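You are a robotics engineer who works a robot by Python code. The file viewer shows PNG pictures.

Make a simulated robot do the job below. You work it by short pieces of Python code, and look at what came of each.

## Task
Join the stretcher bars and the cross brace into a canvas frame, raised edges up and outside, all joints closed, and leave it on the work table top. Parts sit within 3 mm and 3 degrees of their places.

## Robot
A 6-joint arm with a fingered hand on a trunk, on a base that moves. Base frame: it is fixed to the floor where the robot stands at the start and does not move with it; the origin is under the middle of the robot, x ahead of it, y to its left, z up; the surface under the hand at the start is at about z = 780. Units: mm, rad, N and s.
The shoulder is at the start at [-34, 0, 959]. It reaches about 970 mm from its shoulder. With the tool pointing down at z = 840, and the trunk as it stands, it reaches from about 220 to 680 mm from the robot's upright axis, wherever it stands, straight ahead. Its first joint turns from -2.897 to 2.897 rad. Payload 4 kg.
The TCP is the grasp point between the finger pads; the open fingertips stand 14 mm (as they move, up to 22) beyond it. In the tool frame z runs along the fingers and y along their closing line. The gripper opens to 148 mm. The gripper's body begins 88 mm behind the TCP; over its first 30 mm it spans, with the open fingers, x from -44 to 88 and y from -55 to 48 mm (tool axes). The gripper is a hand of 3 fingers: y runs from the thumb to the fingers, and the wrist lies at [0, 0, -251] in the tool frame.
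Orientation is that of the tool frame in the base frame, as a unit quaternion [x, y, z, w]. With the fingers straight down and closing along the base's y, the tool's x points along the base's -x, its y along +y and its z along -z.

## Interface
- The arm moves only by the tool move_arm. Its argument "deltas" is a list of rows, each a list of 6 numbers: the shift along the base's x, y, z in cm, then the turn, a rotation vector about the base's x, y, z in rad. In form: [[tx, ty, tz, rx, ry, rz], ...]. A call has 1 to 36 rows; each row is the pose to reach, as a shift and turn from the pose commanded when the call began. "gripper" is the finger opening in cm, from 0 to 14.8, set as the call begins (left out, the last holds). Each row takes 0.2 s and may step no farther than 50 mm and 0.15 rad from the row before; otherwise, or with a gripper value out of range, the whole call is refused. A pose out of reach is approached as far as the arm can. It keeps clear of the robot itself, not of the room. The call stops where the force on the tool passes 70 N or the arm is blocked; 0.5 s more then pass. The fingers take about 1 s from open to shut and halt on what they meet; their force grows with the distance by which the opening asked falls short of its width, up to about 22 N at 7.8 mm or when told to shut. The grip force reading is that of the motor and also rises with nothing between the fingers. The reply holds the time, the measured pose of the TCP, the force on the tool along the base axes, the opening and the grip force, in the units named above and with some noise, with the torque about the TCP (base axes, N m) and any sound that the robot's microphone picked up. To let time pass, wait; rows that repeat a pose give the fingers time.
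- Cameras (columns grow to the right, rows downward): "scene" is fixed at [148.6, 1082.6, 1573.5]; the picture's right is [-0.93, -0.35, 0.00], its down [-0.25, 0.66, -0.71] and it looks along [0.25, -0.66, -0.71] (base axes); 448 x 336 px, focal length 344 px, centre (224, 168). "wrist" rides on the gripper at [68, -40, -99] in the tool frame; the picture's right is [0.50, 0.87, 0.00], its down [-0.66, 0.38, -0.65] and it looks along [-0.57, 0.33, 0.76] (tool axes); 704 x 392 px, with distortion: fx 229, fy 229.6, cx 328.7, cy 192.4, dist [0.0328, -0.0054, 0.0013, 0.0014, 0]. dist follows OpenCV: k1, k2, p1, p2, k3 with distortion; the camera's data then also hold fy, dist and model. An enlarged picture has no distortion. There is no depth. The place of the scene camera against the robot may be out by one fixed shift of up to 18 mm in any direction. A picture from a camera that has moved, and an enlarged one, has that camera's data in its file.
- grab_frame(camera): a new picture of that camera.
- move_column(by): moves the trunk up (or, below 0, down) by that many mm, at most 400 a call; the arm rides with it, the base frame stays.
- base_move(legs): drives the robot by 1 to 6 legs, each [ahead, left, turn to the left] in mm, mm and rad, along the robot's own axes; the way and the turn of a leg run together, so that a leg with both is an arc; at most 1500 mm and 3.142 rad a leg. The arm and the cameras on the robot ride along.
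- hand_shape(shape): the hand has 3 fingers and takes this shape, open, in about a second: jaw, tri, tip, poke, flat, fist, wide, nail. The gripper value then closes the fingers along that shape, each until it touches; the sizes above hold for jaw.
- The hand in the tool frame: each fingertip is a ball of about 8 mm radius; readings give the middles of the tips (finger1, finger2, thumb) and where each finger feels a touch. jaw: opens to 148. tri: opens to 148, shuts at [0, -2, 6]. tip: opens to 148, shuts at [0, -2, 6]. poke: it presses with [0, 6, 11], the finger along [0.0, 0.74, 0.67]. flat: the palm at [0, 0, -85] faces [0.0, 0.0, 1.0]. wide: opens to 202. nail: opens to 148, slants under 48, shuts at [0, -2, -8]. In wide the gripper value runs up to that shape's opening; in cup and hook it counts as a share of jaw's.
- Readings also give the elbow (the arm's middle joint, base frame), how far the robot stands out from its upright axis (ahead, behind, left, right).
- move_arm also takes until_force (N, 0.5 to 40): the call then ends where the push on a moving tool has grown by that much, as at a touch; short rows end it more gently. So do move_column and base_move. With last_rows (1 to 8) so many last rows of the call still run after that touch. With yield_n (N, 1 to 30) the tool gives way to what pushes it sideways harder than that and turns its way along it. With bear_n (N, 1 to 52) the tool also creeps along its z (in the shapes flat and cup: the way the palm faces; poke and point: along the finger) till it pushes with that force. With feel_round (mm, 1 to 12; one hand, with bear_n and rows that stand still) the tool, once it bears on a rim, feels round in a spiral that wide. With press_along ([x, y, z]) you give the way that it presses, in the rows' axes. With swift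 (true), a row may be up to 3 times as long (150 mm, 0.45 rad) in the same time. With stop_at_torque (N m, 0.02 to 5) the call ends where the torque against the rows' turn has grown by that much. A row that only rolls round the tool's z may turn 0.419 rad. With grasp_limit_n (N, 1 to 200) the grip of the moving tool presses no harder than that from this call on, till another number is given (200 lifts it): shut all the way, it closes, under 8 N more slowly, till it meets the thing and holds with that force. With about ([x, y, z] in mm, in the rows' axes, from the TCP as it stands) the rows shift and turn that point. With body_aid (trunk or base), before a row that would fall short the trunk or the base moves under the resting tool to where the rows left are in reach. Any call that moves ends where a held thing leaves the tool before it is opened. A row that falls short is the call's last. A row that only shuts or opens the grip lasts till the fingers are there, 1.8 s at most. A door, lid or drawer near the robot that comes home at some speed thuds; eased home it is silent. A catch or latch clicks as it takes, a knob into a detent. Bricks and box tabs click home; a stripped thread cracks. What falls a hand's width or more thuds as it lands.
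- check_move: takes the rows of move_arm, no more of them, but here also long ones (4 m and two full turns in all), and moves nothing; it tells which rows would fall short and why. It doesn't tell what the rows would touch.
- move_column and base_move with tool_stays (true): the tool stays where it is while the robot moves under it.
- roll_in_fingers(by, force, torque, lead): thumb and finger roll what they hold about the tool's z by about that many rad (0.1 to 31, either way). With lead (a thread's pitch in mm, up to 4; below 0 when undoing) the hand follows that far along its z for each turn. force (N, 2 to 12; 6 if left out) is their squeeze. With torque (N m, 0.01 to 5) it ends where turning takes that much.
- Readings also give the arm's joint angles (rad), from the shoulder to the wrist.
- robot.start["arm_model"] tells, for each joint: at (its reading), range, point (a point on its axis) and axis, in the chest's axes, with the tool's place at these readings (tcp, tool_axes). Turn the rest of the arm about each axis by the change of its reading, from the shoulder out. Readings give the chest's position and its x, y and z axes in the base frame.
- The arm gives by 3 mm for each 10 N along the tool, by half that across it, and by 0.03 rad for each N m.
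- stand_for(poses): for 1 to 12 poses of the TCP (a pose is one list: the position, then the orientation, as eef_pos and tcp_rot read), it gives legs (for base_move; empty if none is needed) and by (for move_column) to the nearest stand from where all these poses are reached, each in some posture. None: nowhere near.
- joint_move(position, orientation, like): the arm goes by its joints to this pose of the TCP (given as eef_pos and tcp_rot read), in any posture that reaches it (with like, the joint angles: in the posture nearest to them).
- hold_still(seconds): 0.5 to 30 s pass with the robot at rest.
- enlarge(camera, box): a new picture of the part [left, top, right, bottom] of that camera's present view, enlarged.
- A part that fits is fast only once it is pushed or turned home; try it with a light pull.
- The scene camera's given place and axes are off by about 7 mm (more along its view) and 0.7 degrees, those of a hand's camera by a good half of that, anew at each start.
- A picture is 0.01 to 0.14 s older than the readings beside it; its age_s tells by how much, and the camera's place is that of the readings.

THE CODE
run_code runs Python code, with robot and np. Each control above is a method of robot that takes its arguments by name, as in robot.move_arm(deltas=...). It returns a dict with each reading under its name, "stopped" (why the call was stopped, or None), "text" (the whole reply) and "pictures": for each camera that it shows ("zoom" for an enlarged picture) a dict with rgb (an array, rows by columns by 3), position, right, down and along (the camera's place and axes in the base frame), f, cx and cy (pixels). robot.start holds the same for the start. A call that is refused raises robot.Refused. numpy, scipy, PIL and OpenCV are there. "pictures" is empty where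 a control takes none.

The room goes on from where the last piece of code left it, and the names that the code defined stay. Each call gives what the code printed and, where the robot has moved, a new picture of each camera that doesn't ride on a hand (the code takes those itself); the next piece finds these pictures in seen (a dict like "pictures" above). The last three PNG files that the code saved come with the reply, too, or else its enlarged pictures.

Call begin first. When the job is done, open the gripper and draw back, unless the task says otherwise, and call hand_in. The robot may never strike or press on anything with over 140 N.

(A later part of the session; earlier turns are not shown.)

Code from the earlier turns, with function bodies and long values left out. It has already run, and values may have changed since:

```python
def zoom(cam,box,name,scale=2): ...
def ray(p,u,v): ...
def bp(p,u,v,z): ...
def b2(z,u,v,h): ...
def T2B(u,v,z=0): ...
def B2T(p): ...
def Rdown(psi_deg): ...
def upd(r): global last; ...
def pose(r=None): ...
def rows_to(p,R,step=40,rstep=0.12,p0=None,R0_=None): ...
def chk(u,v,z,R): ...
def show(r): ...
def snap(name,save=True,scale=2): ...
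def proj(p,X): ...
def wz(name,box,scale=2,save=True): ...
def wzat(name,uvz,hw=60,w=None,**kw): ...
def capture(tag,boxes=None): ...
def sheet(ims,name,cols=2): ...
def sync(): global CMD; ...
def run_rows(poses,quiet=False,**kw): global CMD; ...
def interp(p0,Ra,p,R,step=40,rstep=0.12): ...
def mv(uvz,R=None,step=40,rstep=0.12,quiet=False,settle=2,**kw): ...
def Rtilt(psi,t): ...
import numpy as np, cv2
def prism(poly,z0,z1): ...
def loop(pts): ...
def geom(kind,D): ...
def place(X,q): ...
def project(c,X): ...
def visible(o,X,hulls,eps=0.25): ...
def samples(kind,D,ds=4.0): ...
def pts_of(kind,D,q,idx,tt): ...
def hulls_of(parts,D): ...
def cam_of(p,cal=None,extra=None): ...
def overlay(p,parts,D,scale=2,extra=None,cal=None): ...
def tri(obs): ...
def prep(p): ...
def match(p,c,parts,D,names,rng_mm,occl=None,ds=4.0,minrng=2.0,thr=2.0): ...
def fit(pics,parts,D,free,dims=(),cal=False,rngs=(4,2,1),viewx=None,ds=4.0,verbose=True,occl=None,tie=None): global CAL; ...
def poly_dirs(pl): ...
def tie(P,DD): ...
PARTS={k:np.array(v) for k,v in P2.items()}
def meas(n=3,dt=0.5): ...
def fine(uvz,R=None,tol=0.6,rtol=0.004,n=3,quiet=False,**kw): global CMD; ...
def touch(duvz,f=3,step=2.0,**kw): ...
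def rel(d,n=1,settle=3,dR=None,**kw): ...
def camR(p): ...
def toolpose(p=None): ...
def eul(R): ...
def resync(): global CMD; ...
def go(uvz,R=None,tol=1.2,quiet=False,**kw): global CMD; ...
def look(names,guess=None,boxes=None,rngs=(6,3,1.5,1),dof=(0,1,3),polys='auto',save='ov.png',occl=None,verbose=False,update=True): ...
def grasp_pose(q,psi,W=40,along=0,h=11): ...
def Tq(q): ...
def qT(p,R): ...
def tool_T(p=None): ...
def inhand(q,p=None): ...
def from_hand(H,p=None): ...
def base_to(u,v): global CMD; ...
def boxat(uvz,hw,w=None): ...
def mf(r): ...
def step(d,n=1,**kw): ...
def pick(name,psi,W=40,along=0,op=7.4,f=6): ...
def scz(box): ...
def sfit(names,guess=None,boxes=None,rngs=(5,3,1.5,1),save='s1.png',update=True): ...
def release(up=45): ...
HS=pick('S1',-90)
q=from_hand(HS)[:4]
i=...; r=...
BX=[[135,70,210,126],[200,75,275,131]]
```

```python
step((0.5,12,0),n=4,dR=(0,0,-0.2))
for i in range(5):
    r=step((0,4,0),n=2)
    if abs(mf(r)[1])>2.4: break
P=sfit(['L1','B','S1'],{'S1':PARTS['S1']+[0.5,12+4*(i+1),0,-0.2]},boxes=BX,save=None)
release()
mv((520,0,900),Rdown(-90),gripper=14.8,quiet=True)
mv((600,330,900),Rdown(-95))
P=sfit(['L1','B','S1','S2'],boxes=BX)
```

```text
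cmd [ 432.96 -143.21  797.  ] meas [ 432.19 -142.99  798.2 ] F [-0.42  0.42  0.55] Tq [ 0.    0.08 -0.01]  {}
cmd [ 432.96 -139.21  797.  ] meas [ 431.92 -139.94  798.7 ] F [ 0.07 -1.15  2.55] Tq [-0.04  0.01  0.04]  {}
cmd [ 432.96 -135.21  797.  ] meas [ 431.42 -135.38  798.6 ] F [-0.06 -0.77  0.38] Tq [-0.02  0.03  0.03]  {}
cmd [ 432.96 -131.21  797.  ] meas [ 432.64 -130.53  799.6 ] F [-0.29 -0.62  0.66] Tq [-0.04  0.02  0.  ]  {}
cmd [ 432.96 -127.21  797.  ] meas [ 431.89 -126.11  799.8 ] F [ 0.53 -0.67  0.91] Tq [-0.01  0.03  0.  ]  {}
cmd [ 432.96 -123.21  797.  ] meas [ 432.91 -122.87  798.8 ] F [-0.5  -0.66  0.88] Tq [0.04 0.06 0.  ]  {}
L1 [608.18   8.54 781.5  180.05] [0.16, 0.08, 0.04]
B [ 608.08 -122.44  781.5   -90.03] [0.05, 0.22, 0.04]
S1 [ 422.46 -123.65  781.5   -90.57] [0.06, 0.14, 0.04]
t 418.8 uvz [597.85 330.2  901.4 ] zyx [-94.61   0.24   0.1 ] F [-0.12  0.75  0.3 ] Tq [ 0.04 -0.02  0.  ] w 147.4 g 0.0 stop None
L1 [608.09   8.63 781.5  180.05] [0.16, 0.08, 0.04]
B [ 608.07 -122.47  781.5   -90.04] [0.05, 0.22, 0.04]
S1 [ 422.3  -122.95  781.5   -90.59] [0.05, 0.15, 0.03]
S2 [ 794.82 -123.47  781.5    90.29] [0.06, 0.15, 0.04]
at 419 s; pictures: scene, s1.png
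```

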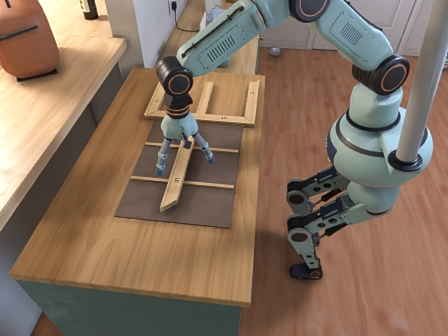

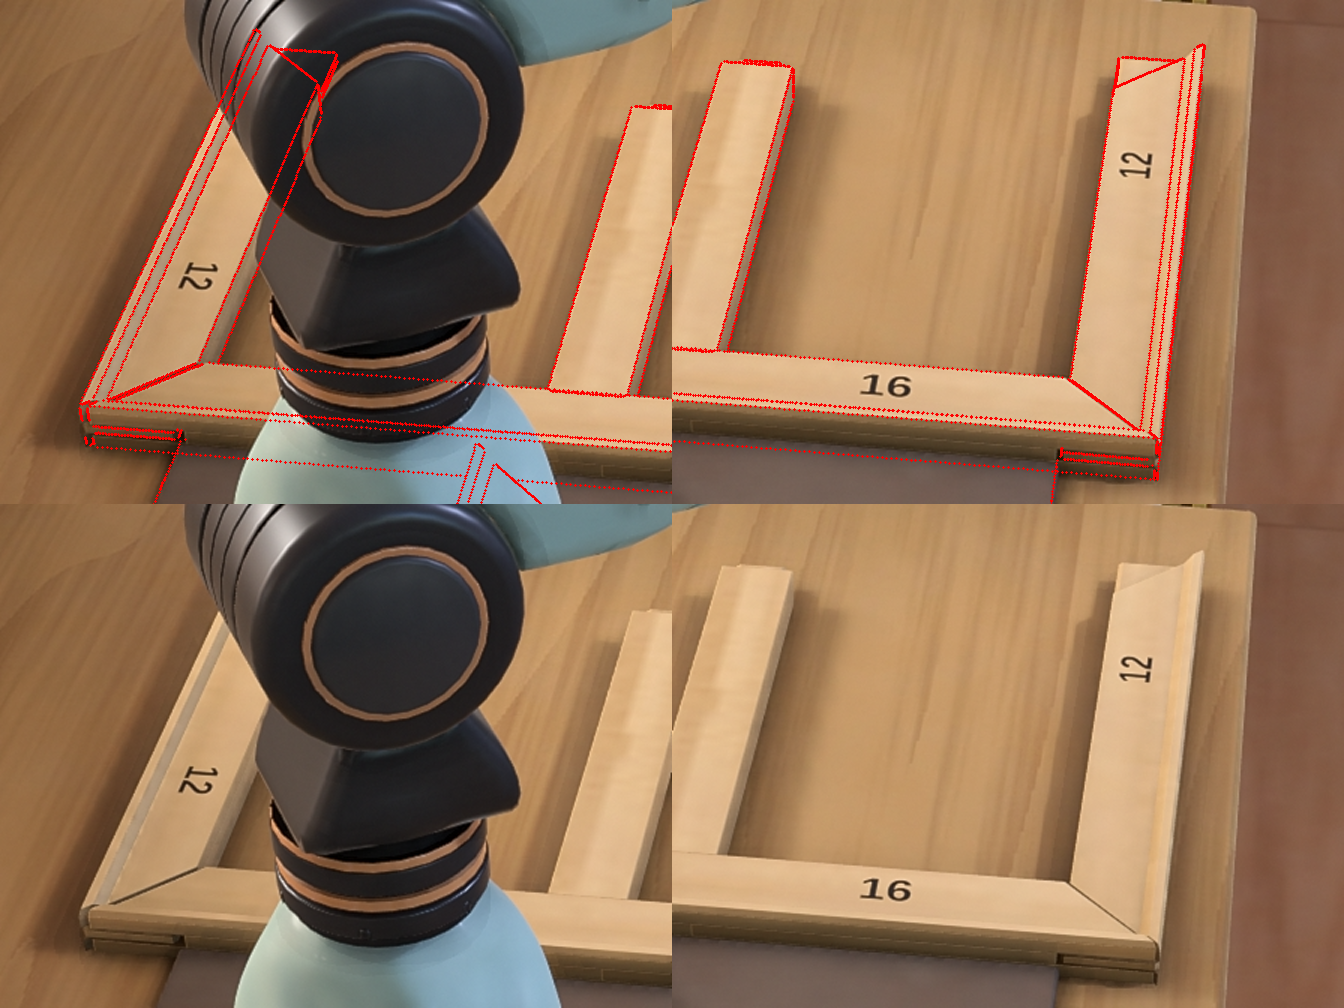

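```python
P=look(['L2'],rngs=(4,2,1,0.7),update=False,save=None)
PARTS['L2']=np.array([(P['L2'][0]+622)/2,254.3,796.25,89.88])
HL=pick('L2',-90.1,along=-34,f=8)
if HL is not None:
    r=rel((0,0,20),n=5); r=rel((0,0,50),n=4); print(r.get('mean force'),r['fingertips'],r.get('touch'))
    P=look(['L2'],{'L2':from_hand(HL)},dof=(0,1,2,3,5),rngs=(4,2,1,0.7),update=False)
```

```text
L2 [622.22 253.16 796.25  89.88] [0.02, 0.2, 0.01]
g [631.71 220.28 813.25]
at [631.74 219.37 835.4 ] [-90.07   0.02  -0.13] w 74.0 g 0.0 F [-0.61  0.05 -0.1 ]
t 425.3 uvz [630.71 218.43 815.  ] zyx [-90.04   0.02  -0.16] F [-0.29 -0.75 -1.  ] Tq [-0.03  0.01  0.01] w 74.0 g 0.1 stop None
at [632.22 220.95 813.19] [-90.13   0.27   0.42] w 74.0 g 0.1 F [-0.63  0.36 -0.1 ]
t 429.8 uvz [632.05 220.47 812.9 ] zyx [-90.13   0.21   0.27] F [ 0.39 -0.1   0.1 ] Tq [-0.    0.03  0.02] w 49.8 g 8.0 stop None
[[24.5, 15.1, 4.7], [-22.7, 13.9, 5.1], [0.4, -36.7, 5.9]] [[24.3, 8.4, 5.3], [-22.4, 7.6, 4.2], [0.1, -31.0, 6.1]] [0.31, -0.4, -0.24]
L2 [620.79 255.37 796.25  89.28] [0.02, 0.14, 0.02]
inhand [ 33.92 -11.91  17.28] [   0.59   -0.33 -179.55]
t 432.8 uvz [630.55 218.99 833.1 ] zyx [-90.2    0.12   0.34] F [ 0.07 -0.12 -1.4 ] Tq [-0.06 -0.03 -0.02] w 51.1 g 8.1 stop None
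t 434.3 uvz [633.21 219.35 883.7 ] zyx [-90.13   0.12   0.34] F [ 0.07 -0.12 -0.6 ] Tq [-0.01 -0.03 -0.02] w 51.6 g 7.8 stop None
[-0.05, -0.14, -0.94] [[24.6, 14.4, 5.3], [-22.3, 14.5, 4.9], [0.4, -36.7, 5.9]] [[24.6, 7.1, 4.9], [-22.0, 7.7, 4.1], [-0.5, -32.1, 6.2]]
L2 [619.4  253.43 864.36  89.98   0.04   2.5 ] [0.04, 0.31, 0.13, 0.02, 0.06]
at 435 s; pictures: scene, ov.png
```

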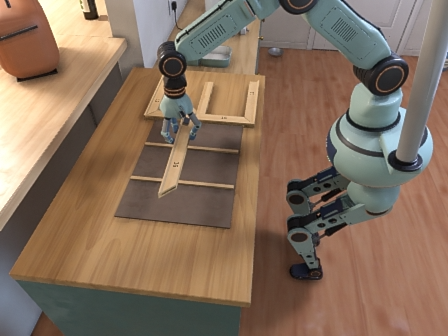

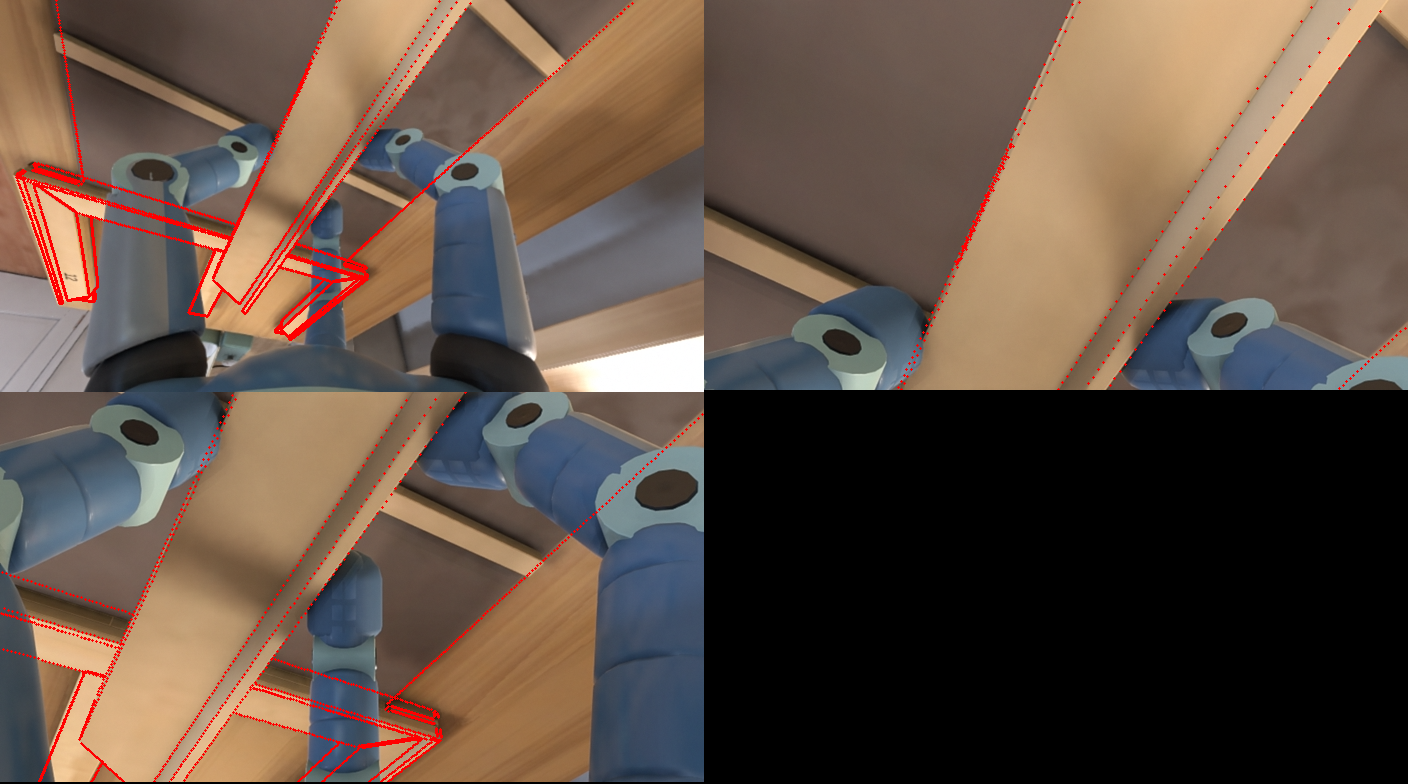

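```python
mv((600,-100,885),Rdown(-150),step=25,rstep=0.07,quiet=True)
mv((574,-326,885),Rdown(-179.5),step=25,rstep=0.07)
P=look(['L2'],{'L2':from_hand(HL)+[0,0,-2,0,0,2.5]},dof=(0,1,2,3,5),rngs=(4,2,1,0.7),update=False,save=None)
mv((574,-326,828),step=15)
r=mv((574,-326,803),step=2.5,until_force=3)
q=from_hand(HL)[:4]; q[2]=781.5; PARTS['L2']=q; print(q)
z=zoom('scene',[135,55,275,160],'z1.png',3)
```

```text
t 440.8 uvz [ 571.75 -327.04  887.  ] zyx [-179.85   -0.24    0.09] F [ 0.19 -0.05 -2.  ] Tq [-0.03  0.02  0.03] w 50.3 g 7.6 stop None
L2 [ 604.71 -314.25  864.78    0.25    0.32    3.39] [0.34, 0.04, 0.13, 0.02, 0.07]
t 442.9 uvz [ 573.82 -327.04  828.7 ] zyx [-179.74   -0.24    0.09] F [-0.65  0.27 -0.7 ] Tq [-0.01  0.08  0.01] w 50.3 g 7.5 stop None
t 445.5 uvz [ 574.4  -325.95  805.1 ] zyx [-179.74   -0.13    0.1 ] F [ 0.32  0.02 -0.8 ] Tq [-0.03 -0.04  0.01] w 50.3 g 8.2 stop None
[ 608.97 -314.41  781.5    -0.17]
at 446 s; pictures: scene, z1.png
```

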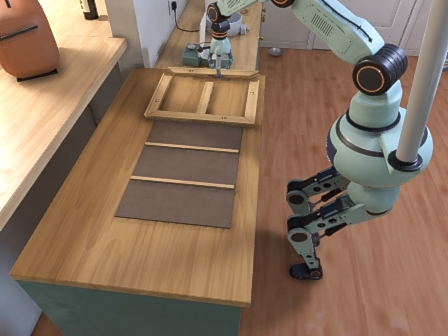

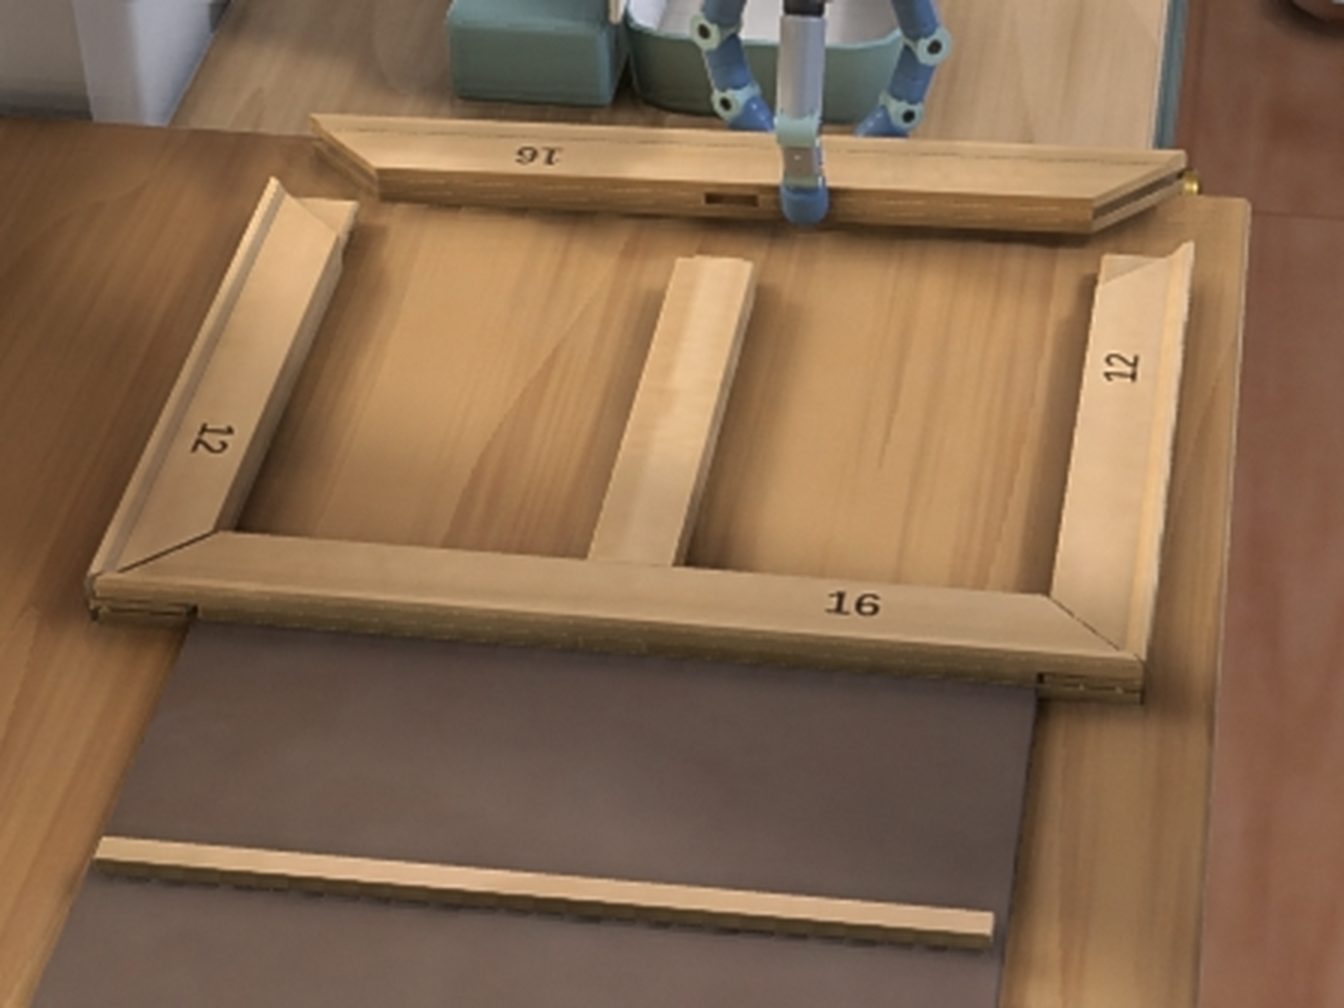

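```python
def bpc(p,u,v,z):
    c=cam_of(p); d=c['R']@np.array([(u-c['cx'])/c['f'],(v-c['cy'])/c['fy'],1]); return c['p']+d*(z-c['p'][2])/d[2]
z['scene']=True; print(bpc(z,1250/3,203/3,781.5),bpc(z,100/3,125/3,781.5))
r=touch((0,0,-9),f=2.5,step=1.0)
r=step((0,0,-0.7)); print(r['fingertips'],r.get('touch'))
BX=[[140,58,215,114],[200,62,275,118],[135,85,210,141],[200,85,275,141]]
P=sfit(['L1','B','S1','S2','L2'],boxes=BX,save=None)
P=look(['L2','B'],boxes=[[180,0,480,167],[180,130,480,297],boxat((608,-265,792),80)],rngs=(3,2,1,0.7),update=False)
```

```text
[ 376.41 -342.59  781.5 ] [ 917.23 -342.5   781.5 ]
t 447.6 uvz [ 575.27 -325.35  799.2 ] zyx [-179.74   -0.01    0.11] F [ 0.17 -0.15  0.1 ] Tq [ 0.06 -0.07  0.  ] w 50.6 g 8.2 stop stopped in row 8: the force on the tool changed by as much as was asked; the commanded pose now lies on the row's line, as far along as the tool got
cmd [ 575.27 -325.35  798.5 ] meas [ 575.37 -325.37  799.2 ] F [0.34 0.25 0.21] Tq [-0.   -0.06 -0.01]  {}
[[24.6, 14.4, 5.3], [-22.9, 13.4, 5.3], [0.4, -36.7, 5.9]] [[25.1, 8.1, 5.0], [-23.1, 8.6, 5.3], [-0.3, -32.3, 6.5]]
L1 [607.66   8.64 781.5  180.02] [0.16, 0.06, 0.03]
B [ 608.09 -122.4   781.5   -90.04] [0.03, 0.2, 0.03]
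S1 [ 422.35 -121.58  781.5   -90.62] [0.04, 0.14, 0.03]
S2 [ 794.89 -123.4   781.5    90.4 ] [0.04, 0.13, 0.03]
L2 [ 609.71 -312.88  781.5     0.52] [0.15, 0.07, 0.04]
L2 [ 610.09 -314.15  781.5     0.32] [0.14, 0.02, 0.02]
B [ 607.78 -122.85  781.5   -89.95] [0.36, 0.02, 0.17]
at 449 s; pictures: scene, ov.png
```

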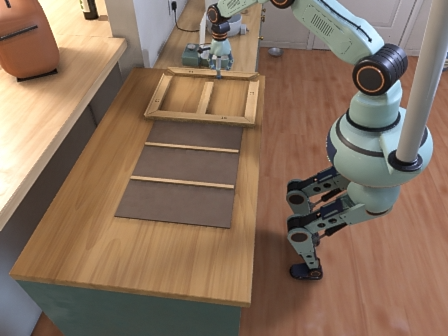

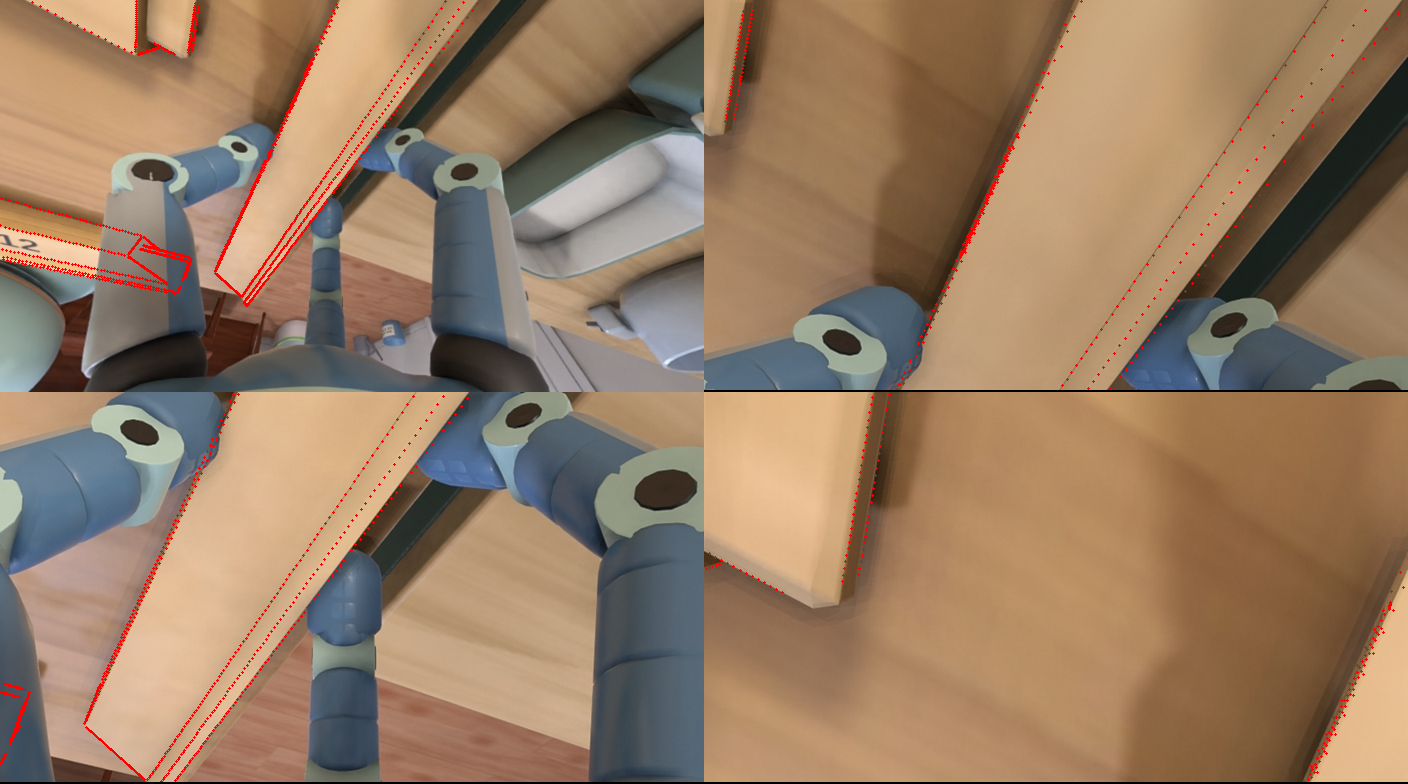

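```python
step((-1.7,10,-0.7),n=4,dR=(0,0,-0.45))
P=sfit(['L1','B','S1','S2','L2'],{'L2':PARTS['L2']+[-1.7,10,0,-0.45]},boxes=[[140,58,215,114],[200,62,275,118]],update=False); PARTS['L2']=P['L2']
```

```text
cmd [ 573.57 -315.35  797.8 ] meas [ 573.12 -317.07  799.  ] F [-0.35 -1.77  2.9 ] Tq [ 0.02 -0.05 -0.03]  {}
L1 [607.79   8.87 781.5  179.99] [0.38, 0.13, 0.08]
B [ 608.1  -122.4   781.5   -90.04] [0.04, 0.2, 0.04]
S1 [ 422.33 -121.62  781.5   -90.6 ] [0.06, 0.22, 0.04]
S2 [ 794.85 -121.44  781.5    90.4 ] [0.05, 0.22, 0.04]
L2 [ 608.86 -303.96  781.5    -0.27] [0.14, 0.07, 0.04]
at 450 s; pictures: scene, s1.png
```

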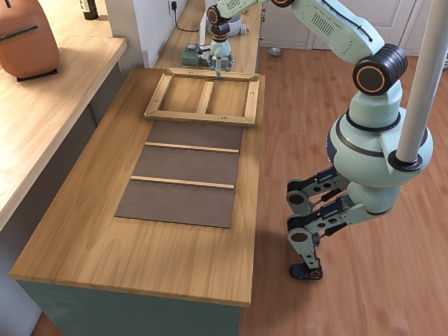

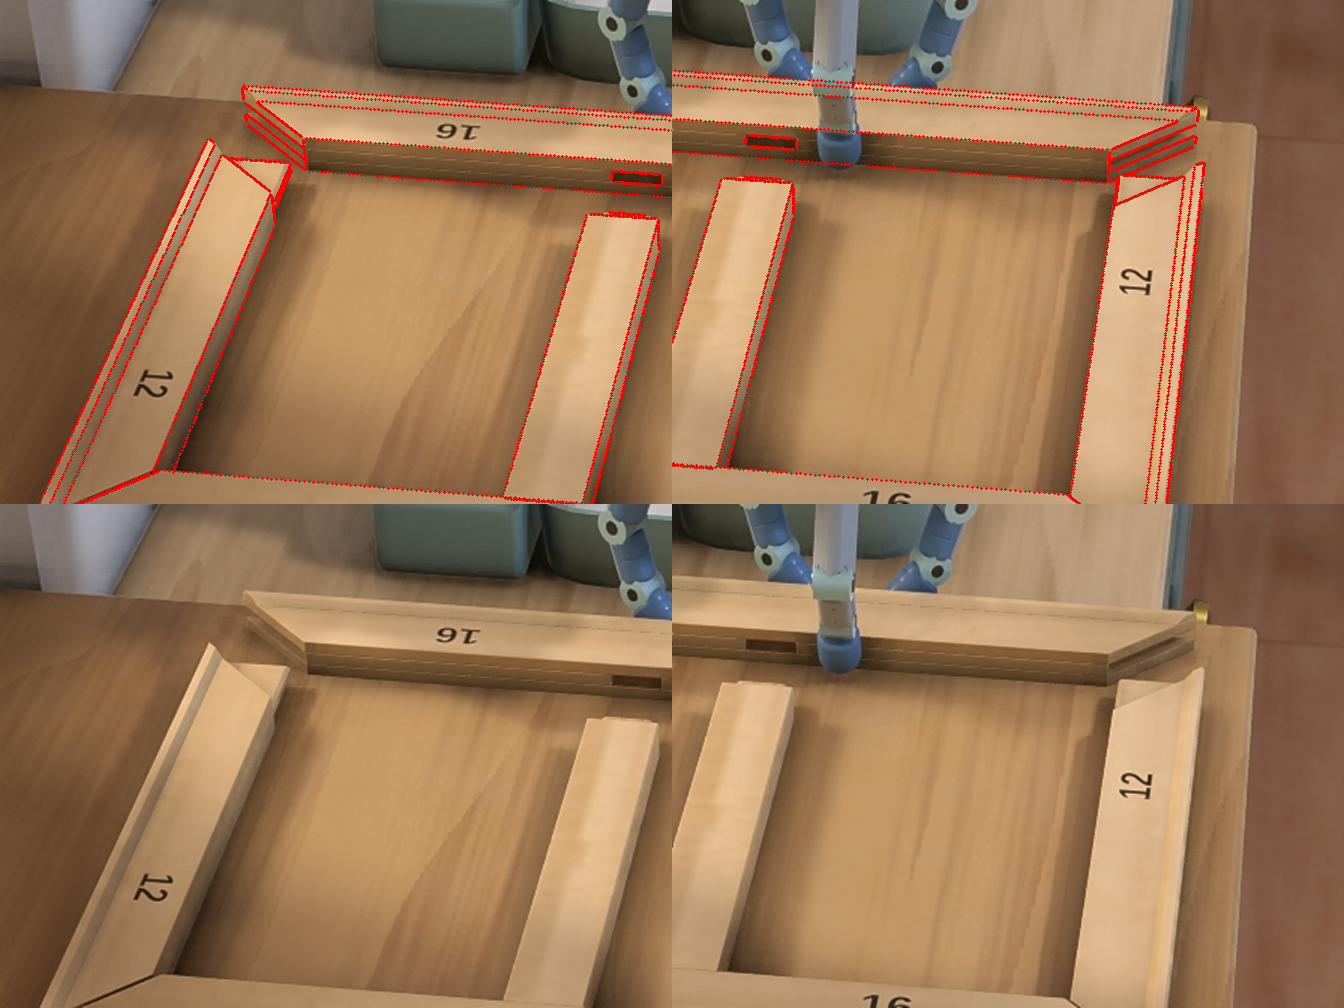

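```python
step((-0.6,6,0),n=3,dR=(0,0,0.15)); tot=6
for i in range(7):
    r=step((0,3.2,0),n=2); tot+=3.2
    if abs(mf(r)[1])>3.2: break
P=sfit(['L1','B','S1','S2','L2'],{'L2':PARTS['L2']+[-0.6,tot,0,0.15]},boxes=[[140,58,215,114],[200,62,275,118]],update=False); PARTS['L2']=P['L2']
P=look(['L2','B'],boxes=[[180,0,480,167],[180,130,480,297],boxat((604,-250,792),70)],rngs=(3,2,1,0.7),update=False)
```

```text
cmd [ 572.97 -309.35  797.8 ] meas [ 572.38 -311.01  799.8 ] F [ 0.31 -1.61  2.59] Tq [ 0.03 -0.07 -0.06]  {}
cmd [ 572.97 -306.15  797.8 ] meas [ 570.88 -305.89  798.9 ] F [-0.32 -1.13  2.13] Tq [ 0.06 -0.02 -0.02]  {}
cmd [ 572.97 -302.95  797.8 ] meas [ 572.   -304.32  799.5 ] F [ 0.03 -1.65  2.53] Tq [ 0.05 -0.04 -0.01]  {}
cmd [ 572.97 -299.75  797.8 ] meas [ 572.41 -301.43  798.2 ] F [ 0.37 -1.77  2.37] Tq [ 0.01 -0.04 -0.05]  {}
cmd [ 572.97 -296.55  797.8 ] meas [ 571.71 -298.06  798.3 ] F [ 0.08 -1.85  2.88] Tq [ 0.06 -0.02 -0.06]  {}
cmd [ 572.97 -293.35  797.8 ] meas [ 570.75 -294.93  799.5 ] F [-0.3  -1.38  1.1 ] Tq [ 0.01 -0.03 -0.02]  {}
cmd [ 572.97 -290.15  797.8 ] meas [ 572.57 -290.95  799.  ] F [-0.73 -1.24  2.34] Tq [ 0.03 -0.05 -0.05]  {}
cmd [ 572.97 -286.95  797.8 ] meas [ 572.06 -287.22  798.  ] F [ 0.34 -0.67  1.01] Tq [ 0.03 -0.07 -0.05]  {}
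L1 [607.81   8.89 781.5  179.98] [0.38, 0.13, 0.08]
B [ 608.1  -122.55  781.5   -90.04] [0.04, 0.2, 0.04]
S1 [ 422.33 -121.74  781.5   -90.61] [0.06, 0.24, 0.04]
S2 [ 794.87 -121.43  781.5    90.39] [0.05, 0.21, 0.04]
L2 [ 607.18 -274.4   781.5    -0.4 ] [0.14, 0.08, 0.04]
L2 [ 607.78 -275.62  781.5    -0.75] [0.18, 0.02, 0.02]
B [ 608.58 -122.82  781.5   -90.13] [0.17, 0.01, 0.08]
at 460 s; pictures: scene, s1.png, ov.png
```

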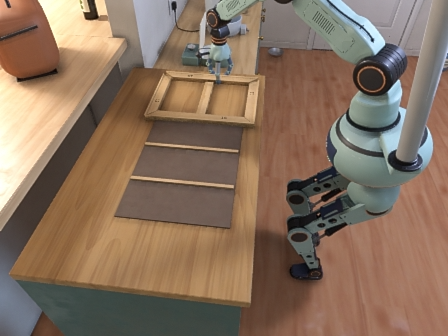

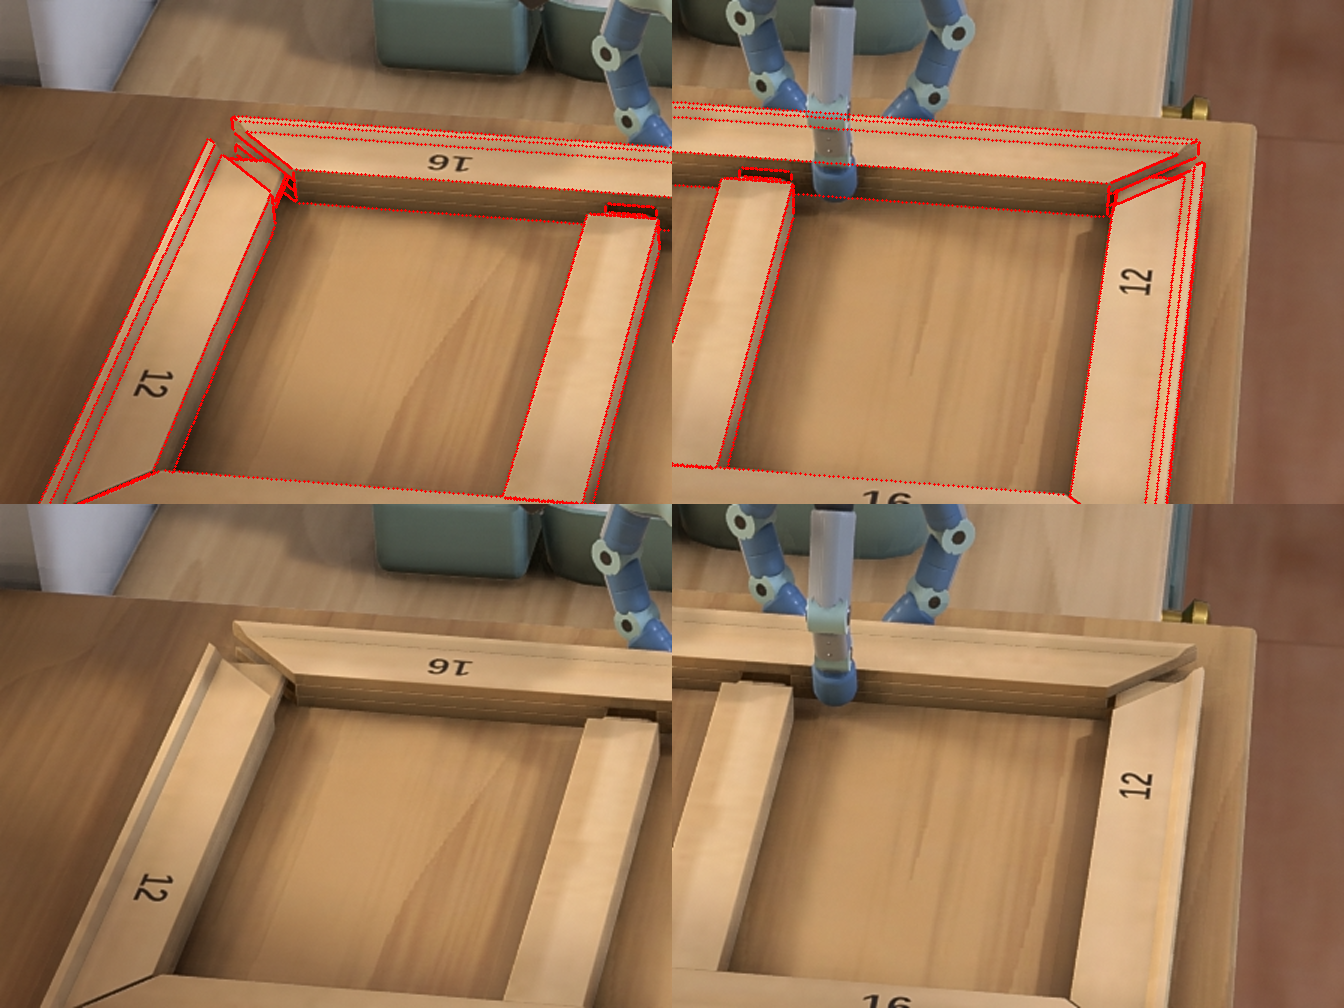

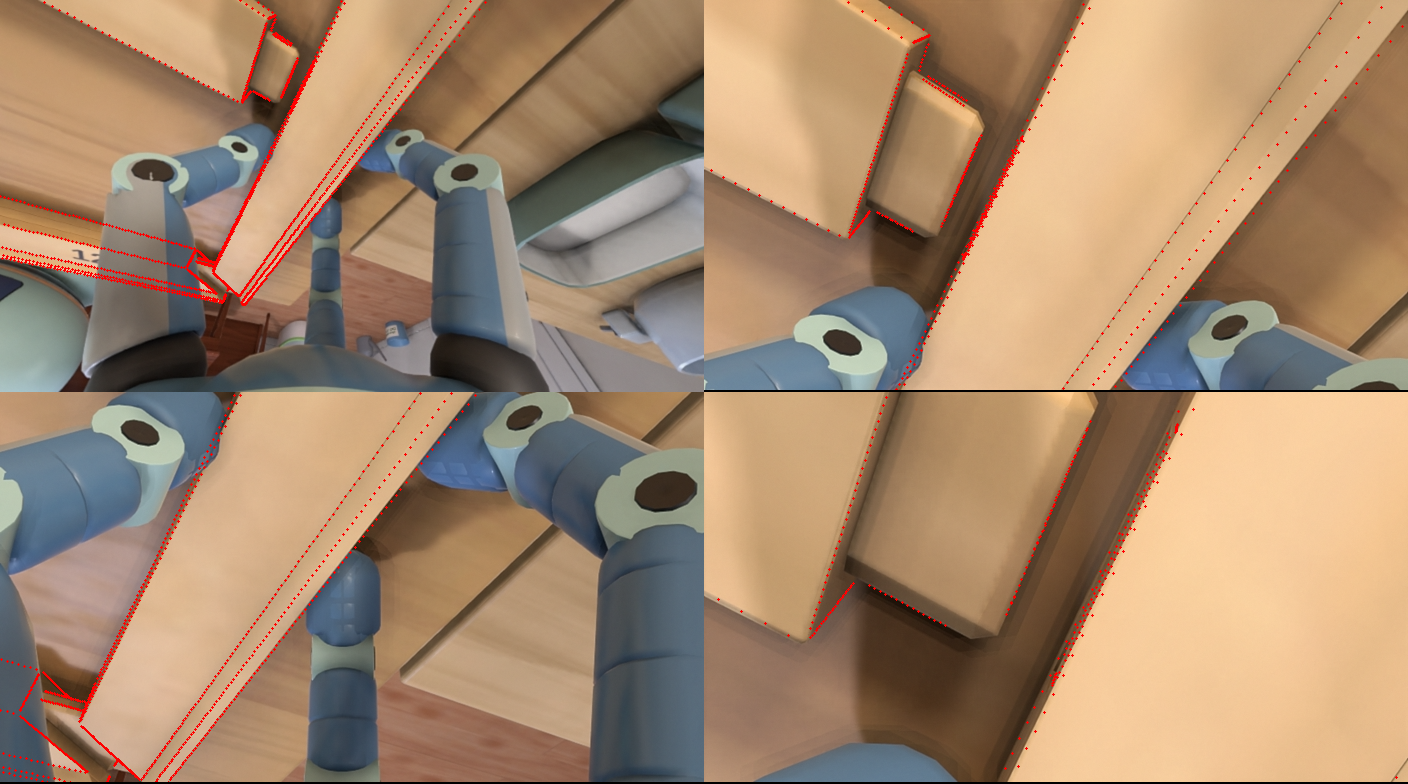

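```python
step((0.8,3,0),n=2,dR=(0,0,0.5)); tot=3
for i in range(9):
    r=step((0,2,0),n=1); tot+=2
    if abs(mf(r)[1])>3.2: break
P=sfit(['L1','B','S1','S2','L2'],{'L2':PARTS['L2']+[0.8,min(tot,18),0,0.4]},boxes=[[140,58,215,114],[200,62,275,118]],update=False); PARTS['L2']=P['L2']
P=look(['L2','B'],boxes=[[180,0,480,167],[180,130,480,297],boxat((604,-240,792),70)],rngs=(3,2,1,0.7),update=False)
```

```text
cmd [ 573.77 -283.95  797.8 ] meas [ 571.99 -285.03  798.9 ] F [ 0.51 -1.39  2.41] Tq [ 0.05 -0.06 -0.07]  {}
cmd [ 573.77 -281.95  797.8 ] meas [ 570.98 -282.92  798.6 ] F [ 0.14 -1.34  2.77] Tq [ 0.05 -0.02 -0.06]  {}
cmd [ 573.77 -279.95  797.8 ] meas [ 572.39 -280.6   798.4 ] F [ 0.24 -1.59  3.15] Tq [-0.   -0.04 -0.07]  {}
cmd [ 573.77 -277.95  797.8 ] meas [ 571.32 -279.92  798.7 ] F [-0.43 -1.75  2.75] Tq [ 0.01 -0.05 -0.04]  {}
cmd [ 573.77 -275.95  797.8 ] meas [ 572.92 -277.23  798.8 ] F [-0.11 -0.85  1.41] Tq [ 0.03 -0.04 -0.04]  {}
cmd [ 573.77 -273.95  797.8 ] meas [ 573.15 -275.12  798.6 ] F [ 0.18 -1.48  2.72] Tq [ 0.03 -0.01 -0.02]  {}
cmd [ 573.77 -271.95  797.8 ] meas [ 572.35 -274.19  798.8 ] F [ 0.05 -1.5   2.78] Tq [ 0.   -0.02 -0.06]  {}
cmd [ 573.77 -269.95  797.8 ] meas [ 572.69 -272.42  799.1 ] F [ 0.05 -1.78  2.55] Tq [ 0.04 -0.05 -0.04]  {}
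cmd [ 573.77 -267.95  797.8 ] meas [ 572.57 -271.26  798.4 ] F [-0.01 -1.39  2.2 ] Tq [ 0.07 -0.04 -0.01]  {}
cmd [ 573.77 -265.95  797.8 ] meas [ 572.04 -268.44  797.9 ] F [ 0.01 -2.05  3.75] Tq [-0.   -0.05 -0.04]  {}
L1 [607.82   8.9  781.5  179.98] [0.38, 0.13, 0.07]
B [ 608.06 -123.96  781.5   -90.06] [0.04, 0.19, 0.04]
S1 [ 422.32 -121.95  781.5   -90.64] [0.06, 0.27, 0.04]
S2 [ 794.89 -121.67  781.5    90.35] [0.06, 0.23, 0.04]
L2 [ 607.32 -255.18  781.5    -0.03] [0.16, 0.08, 0.04]
L2 [ 607.97 -256.72  781.5    -0.16] [0.14, 0.02, 0.02]
B [ 607.76 -123.42  781.5   -89.84] [0.14, 0.02, 0.09]
at 470 s; pictures: scene, s1.png, ov.png
```

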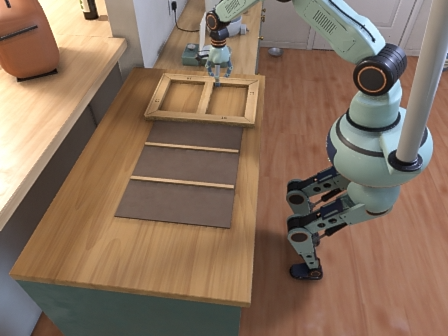

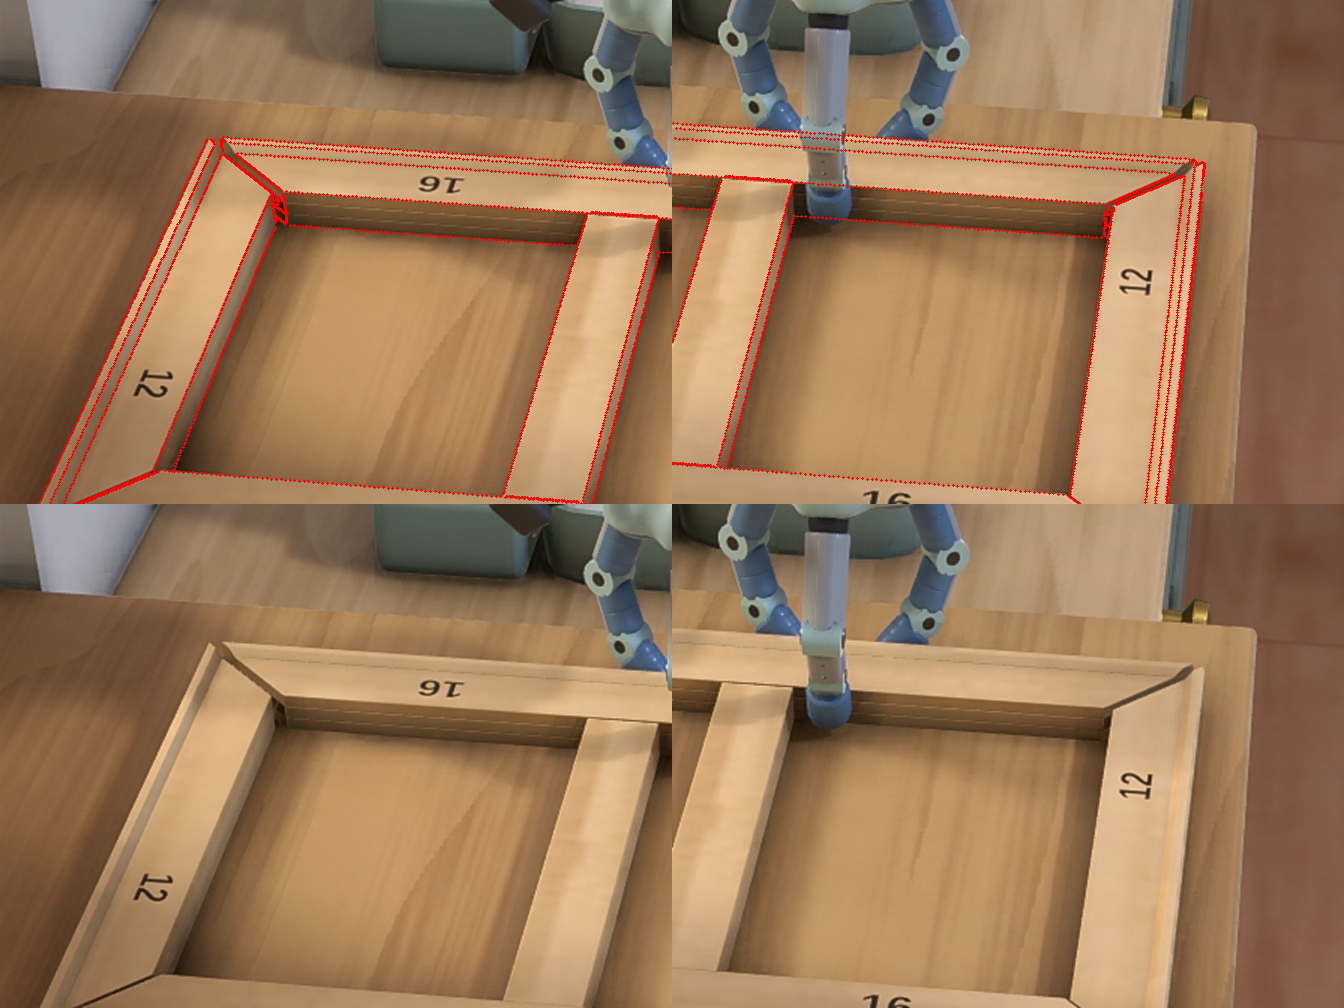

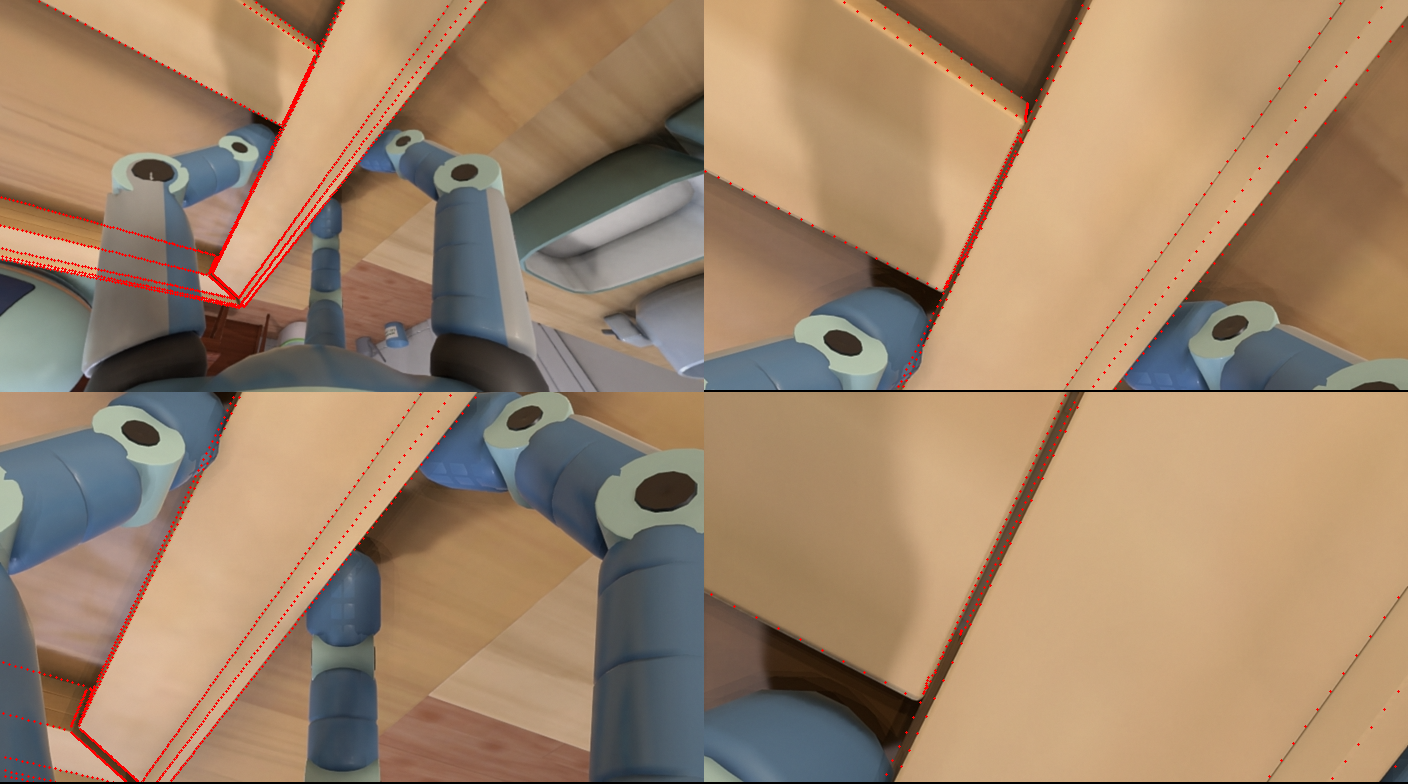

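```python
step((0,1.2,0.3)); step((0,1.0,0))
release(60)
mv((560,-200,920),Rdown(-150),gripper=14.8,quiet=True)
mv((400,-123,880),Rdown(-90))
BX=[[140,58,215,114],[200,62,275,118],[135,85,210,141],[200,85,275,141]]
P=sfit(['L1','B','S1','S2','L2'],boxes=BX,save=None)
print(chk(348,-123,799,Rdown(-90))['text'])
z=zoom('scene',[135,55,275,160],'z1.png',3)
```

```text
cmd [ 573.77 -264.75  798.1 ] meas [ 573.06 -267.67  797.5 ] F [ 0.27 -2.85  2.46] Tq [ 0.05 -0.03 -0.03]  {}
cmd [ 573.77 -263.75  798.1 ] meas [ 572.72 -265.32  799.2 ] F [ 0.42 -4.05  2.7 ] Tq [-0.02 -0.06 -0.05]  {}
t 480.3 uvz [ 399.05 -125.08  877.2 ] zyx [-89.72  -0.18   0.14] F [ 0.19 -0.05  0.8 ] Tq [ 0.03  0.02 -0.02] w 147.0 g 0.1 stop None
L1 [607.48   8.9  781.5  180.01] [0.16, 0.06, 0.03]
B [ 608.01 -122.86  781.5   -90.04] [0.03, 0.21, 0.03]
S1 [ 422.32 -121.46  781.5   -90.62] [0.04, 0.16, 0.03]
S2 [ 794.91 -123.31  781.5    90.37] [0.04, 0.13, 0.03]
L2 [ 607.02 -254.01  781.5    -0.12] [0.18, 0.07, 0.04]
every row is in reach
fingertips at the last pose, as now bent (base frame): [[389.0, 45.0, 795.0], [424.0, -93.0, 795.0], [287.0, -54.0, 795.0]]
at 480 s; pictures: scene, z1.png
```

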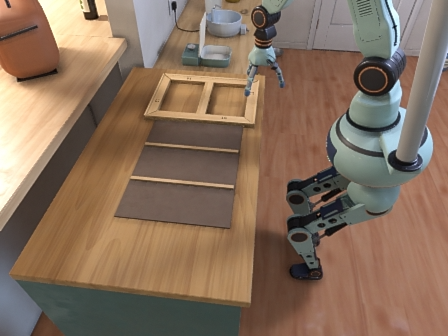

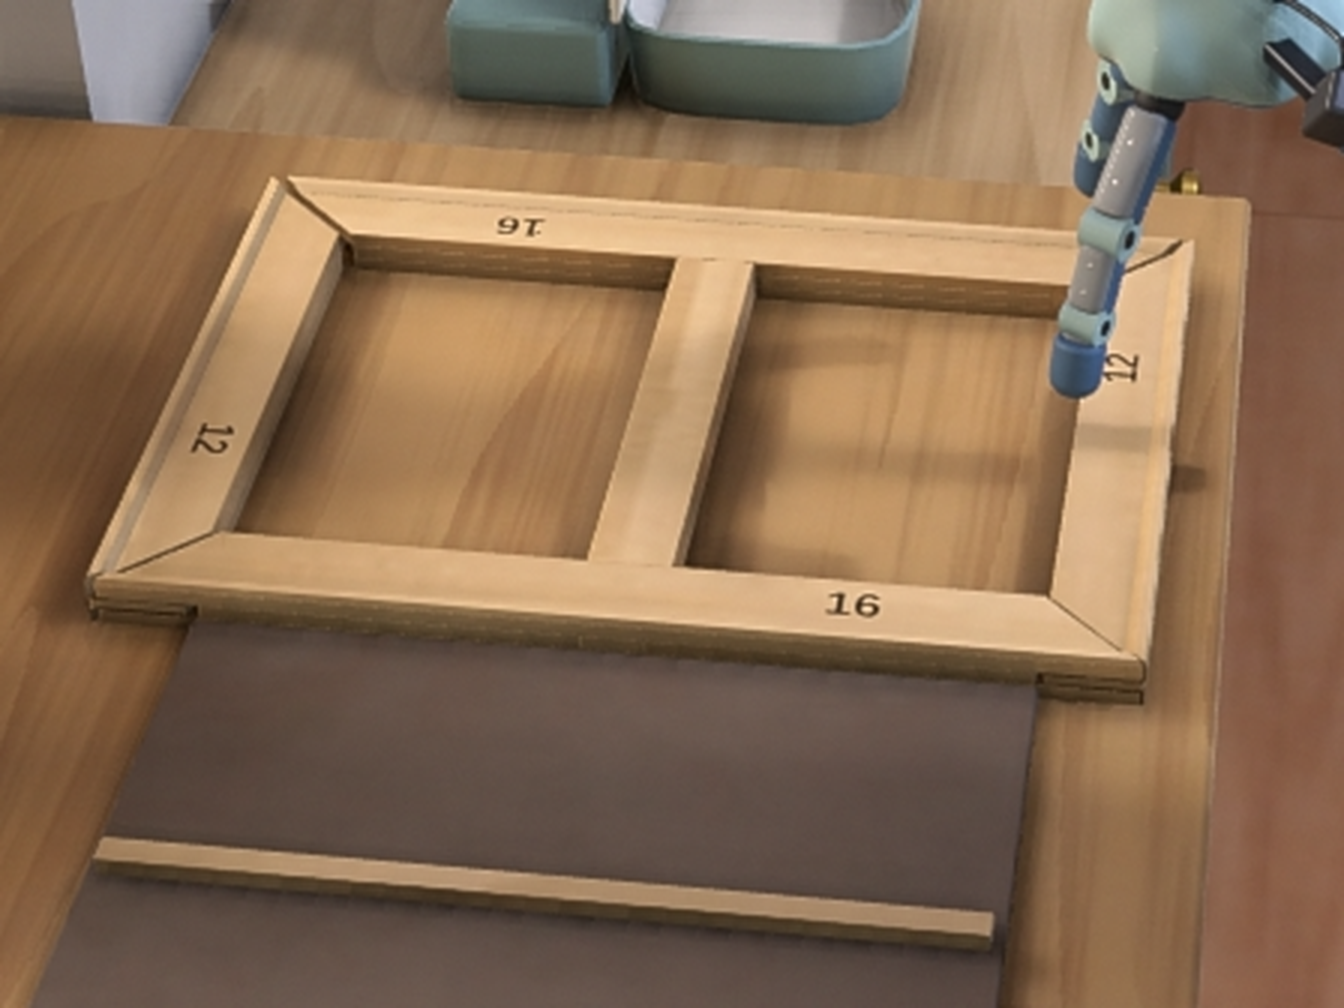

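```python
mv((345,-125,850),Rdown(-90),quiet=True)
go((345,-125,815),Rdown(-90))
r=mv((345,-125,799.5),step=3,until_force=3)
step((6,0,0),n=3)
for i in range(3):
    r=step((1.5,0,0)); print(r.get('touch'))
P=sfit(['L1','B','S1','S2','L2'],{'S1':PARTS['S1']+[1,0,0,0.3]},boxes=BX,save=None)
z=zoom('scene',[200,62,275,135],'z1.png',3)
```

```text
at [ 345.87 -125.7   815.08] [-90.19   0.34   0.17] w 147.0 g 0.0 F [-1.09  0.58  0.5 ]
t 485.6 uvz [ 346.68 -127.91  799.9 ] zyx [-90.29   0.39   0.13] F [ 0.36 -0.19 -0.2 ] Tq [-0.   -0.01 -0.03] w 147.0 g 0.0 stop None
cmd [ 351.  -125.   799.5] meas [ 354.71 -127.56  801.6 ] F [-0.03  0.02 -0.1 ] Tq [0.   0.   0.02]  {}
cmd [ 352.5 -125.   799.5] meas [ 355.03 -128.36  802.6 ] F [-0.39 -0.    0.08] Tq [ 0.    0.   -0.02]  {}
None
cmd [ 354.  -125.   799.5] meas [ 354.74 -126.22  801.5 ] F [-0.28 -0.45 -0.18] Tq [ 0.04 -0.01 -0.01]  {}
None
cmd [ 355.5 -125.   799.5] meas [ 356.6  -127.83  802.3 ] F [-1.29  0.27  0.14] Tq [ 0.02 -0.05  0.03]  {}
[[73.7, 47.7, 4.2], [-73.9, 48.2, 4.1], None]
L1 [608.24   9.   781.5  180.01] [0.16, 0.07, 0.03]
B [ 608.13 -123.04  781.5   -89.98] [0.03, 0.2, 0.03]
S1 [ 426.08 -121.66  781.5   -89.91] [0.04, 0.17, 0.03]
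S2 [ 794.92 -123.4   781.5    90.39] [0.04, 0.13, 0.03]
L2 [ 607.98 -254.11  781.5    -0.1 ] [0.18, 0.07, 0.04]
at 490 s; pictures: scene, z1.png
```

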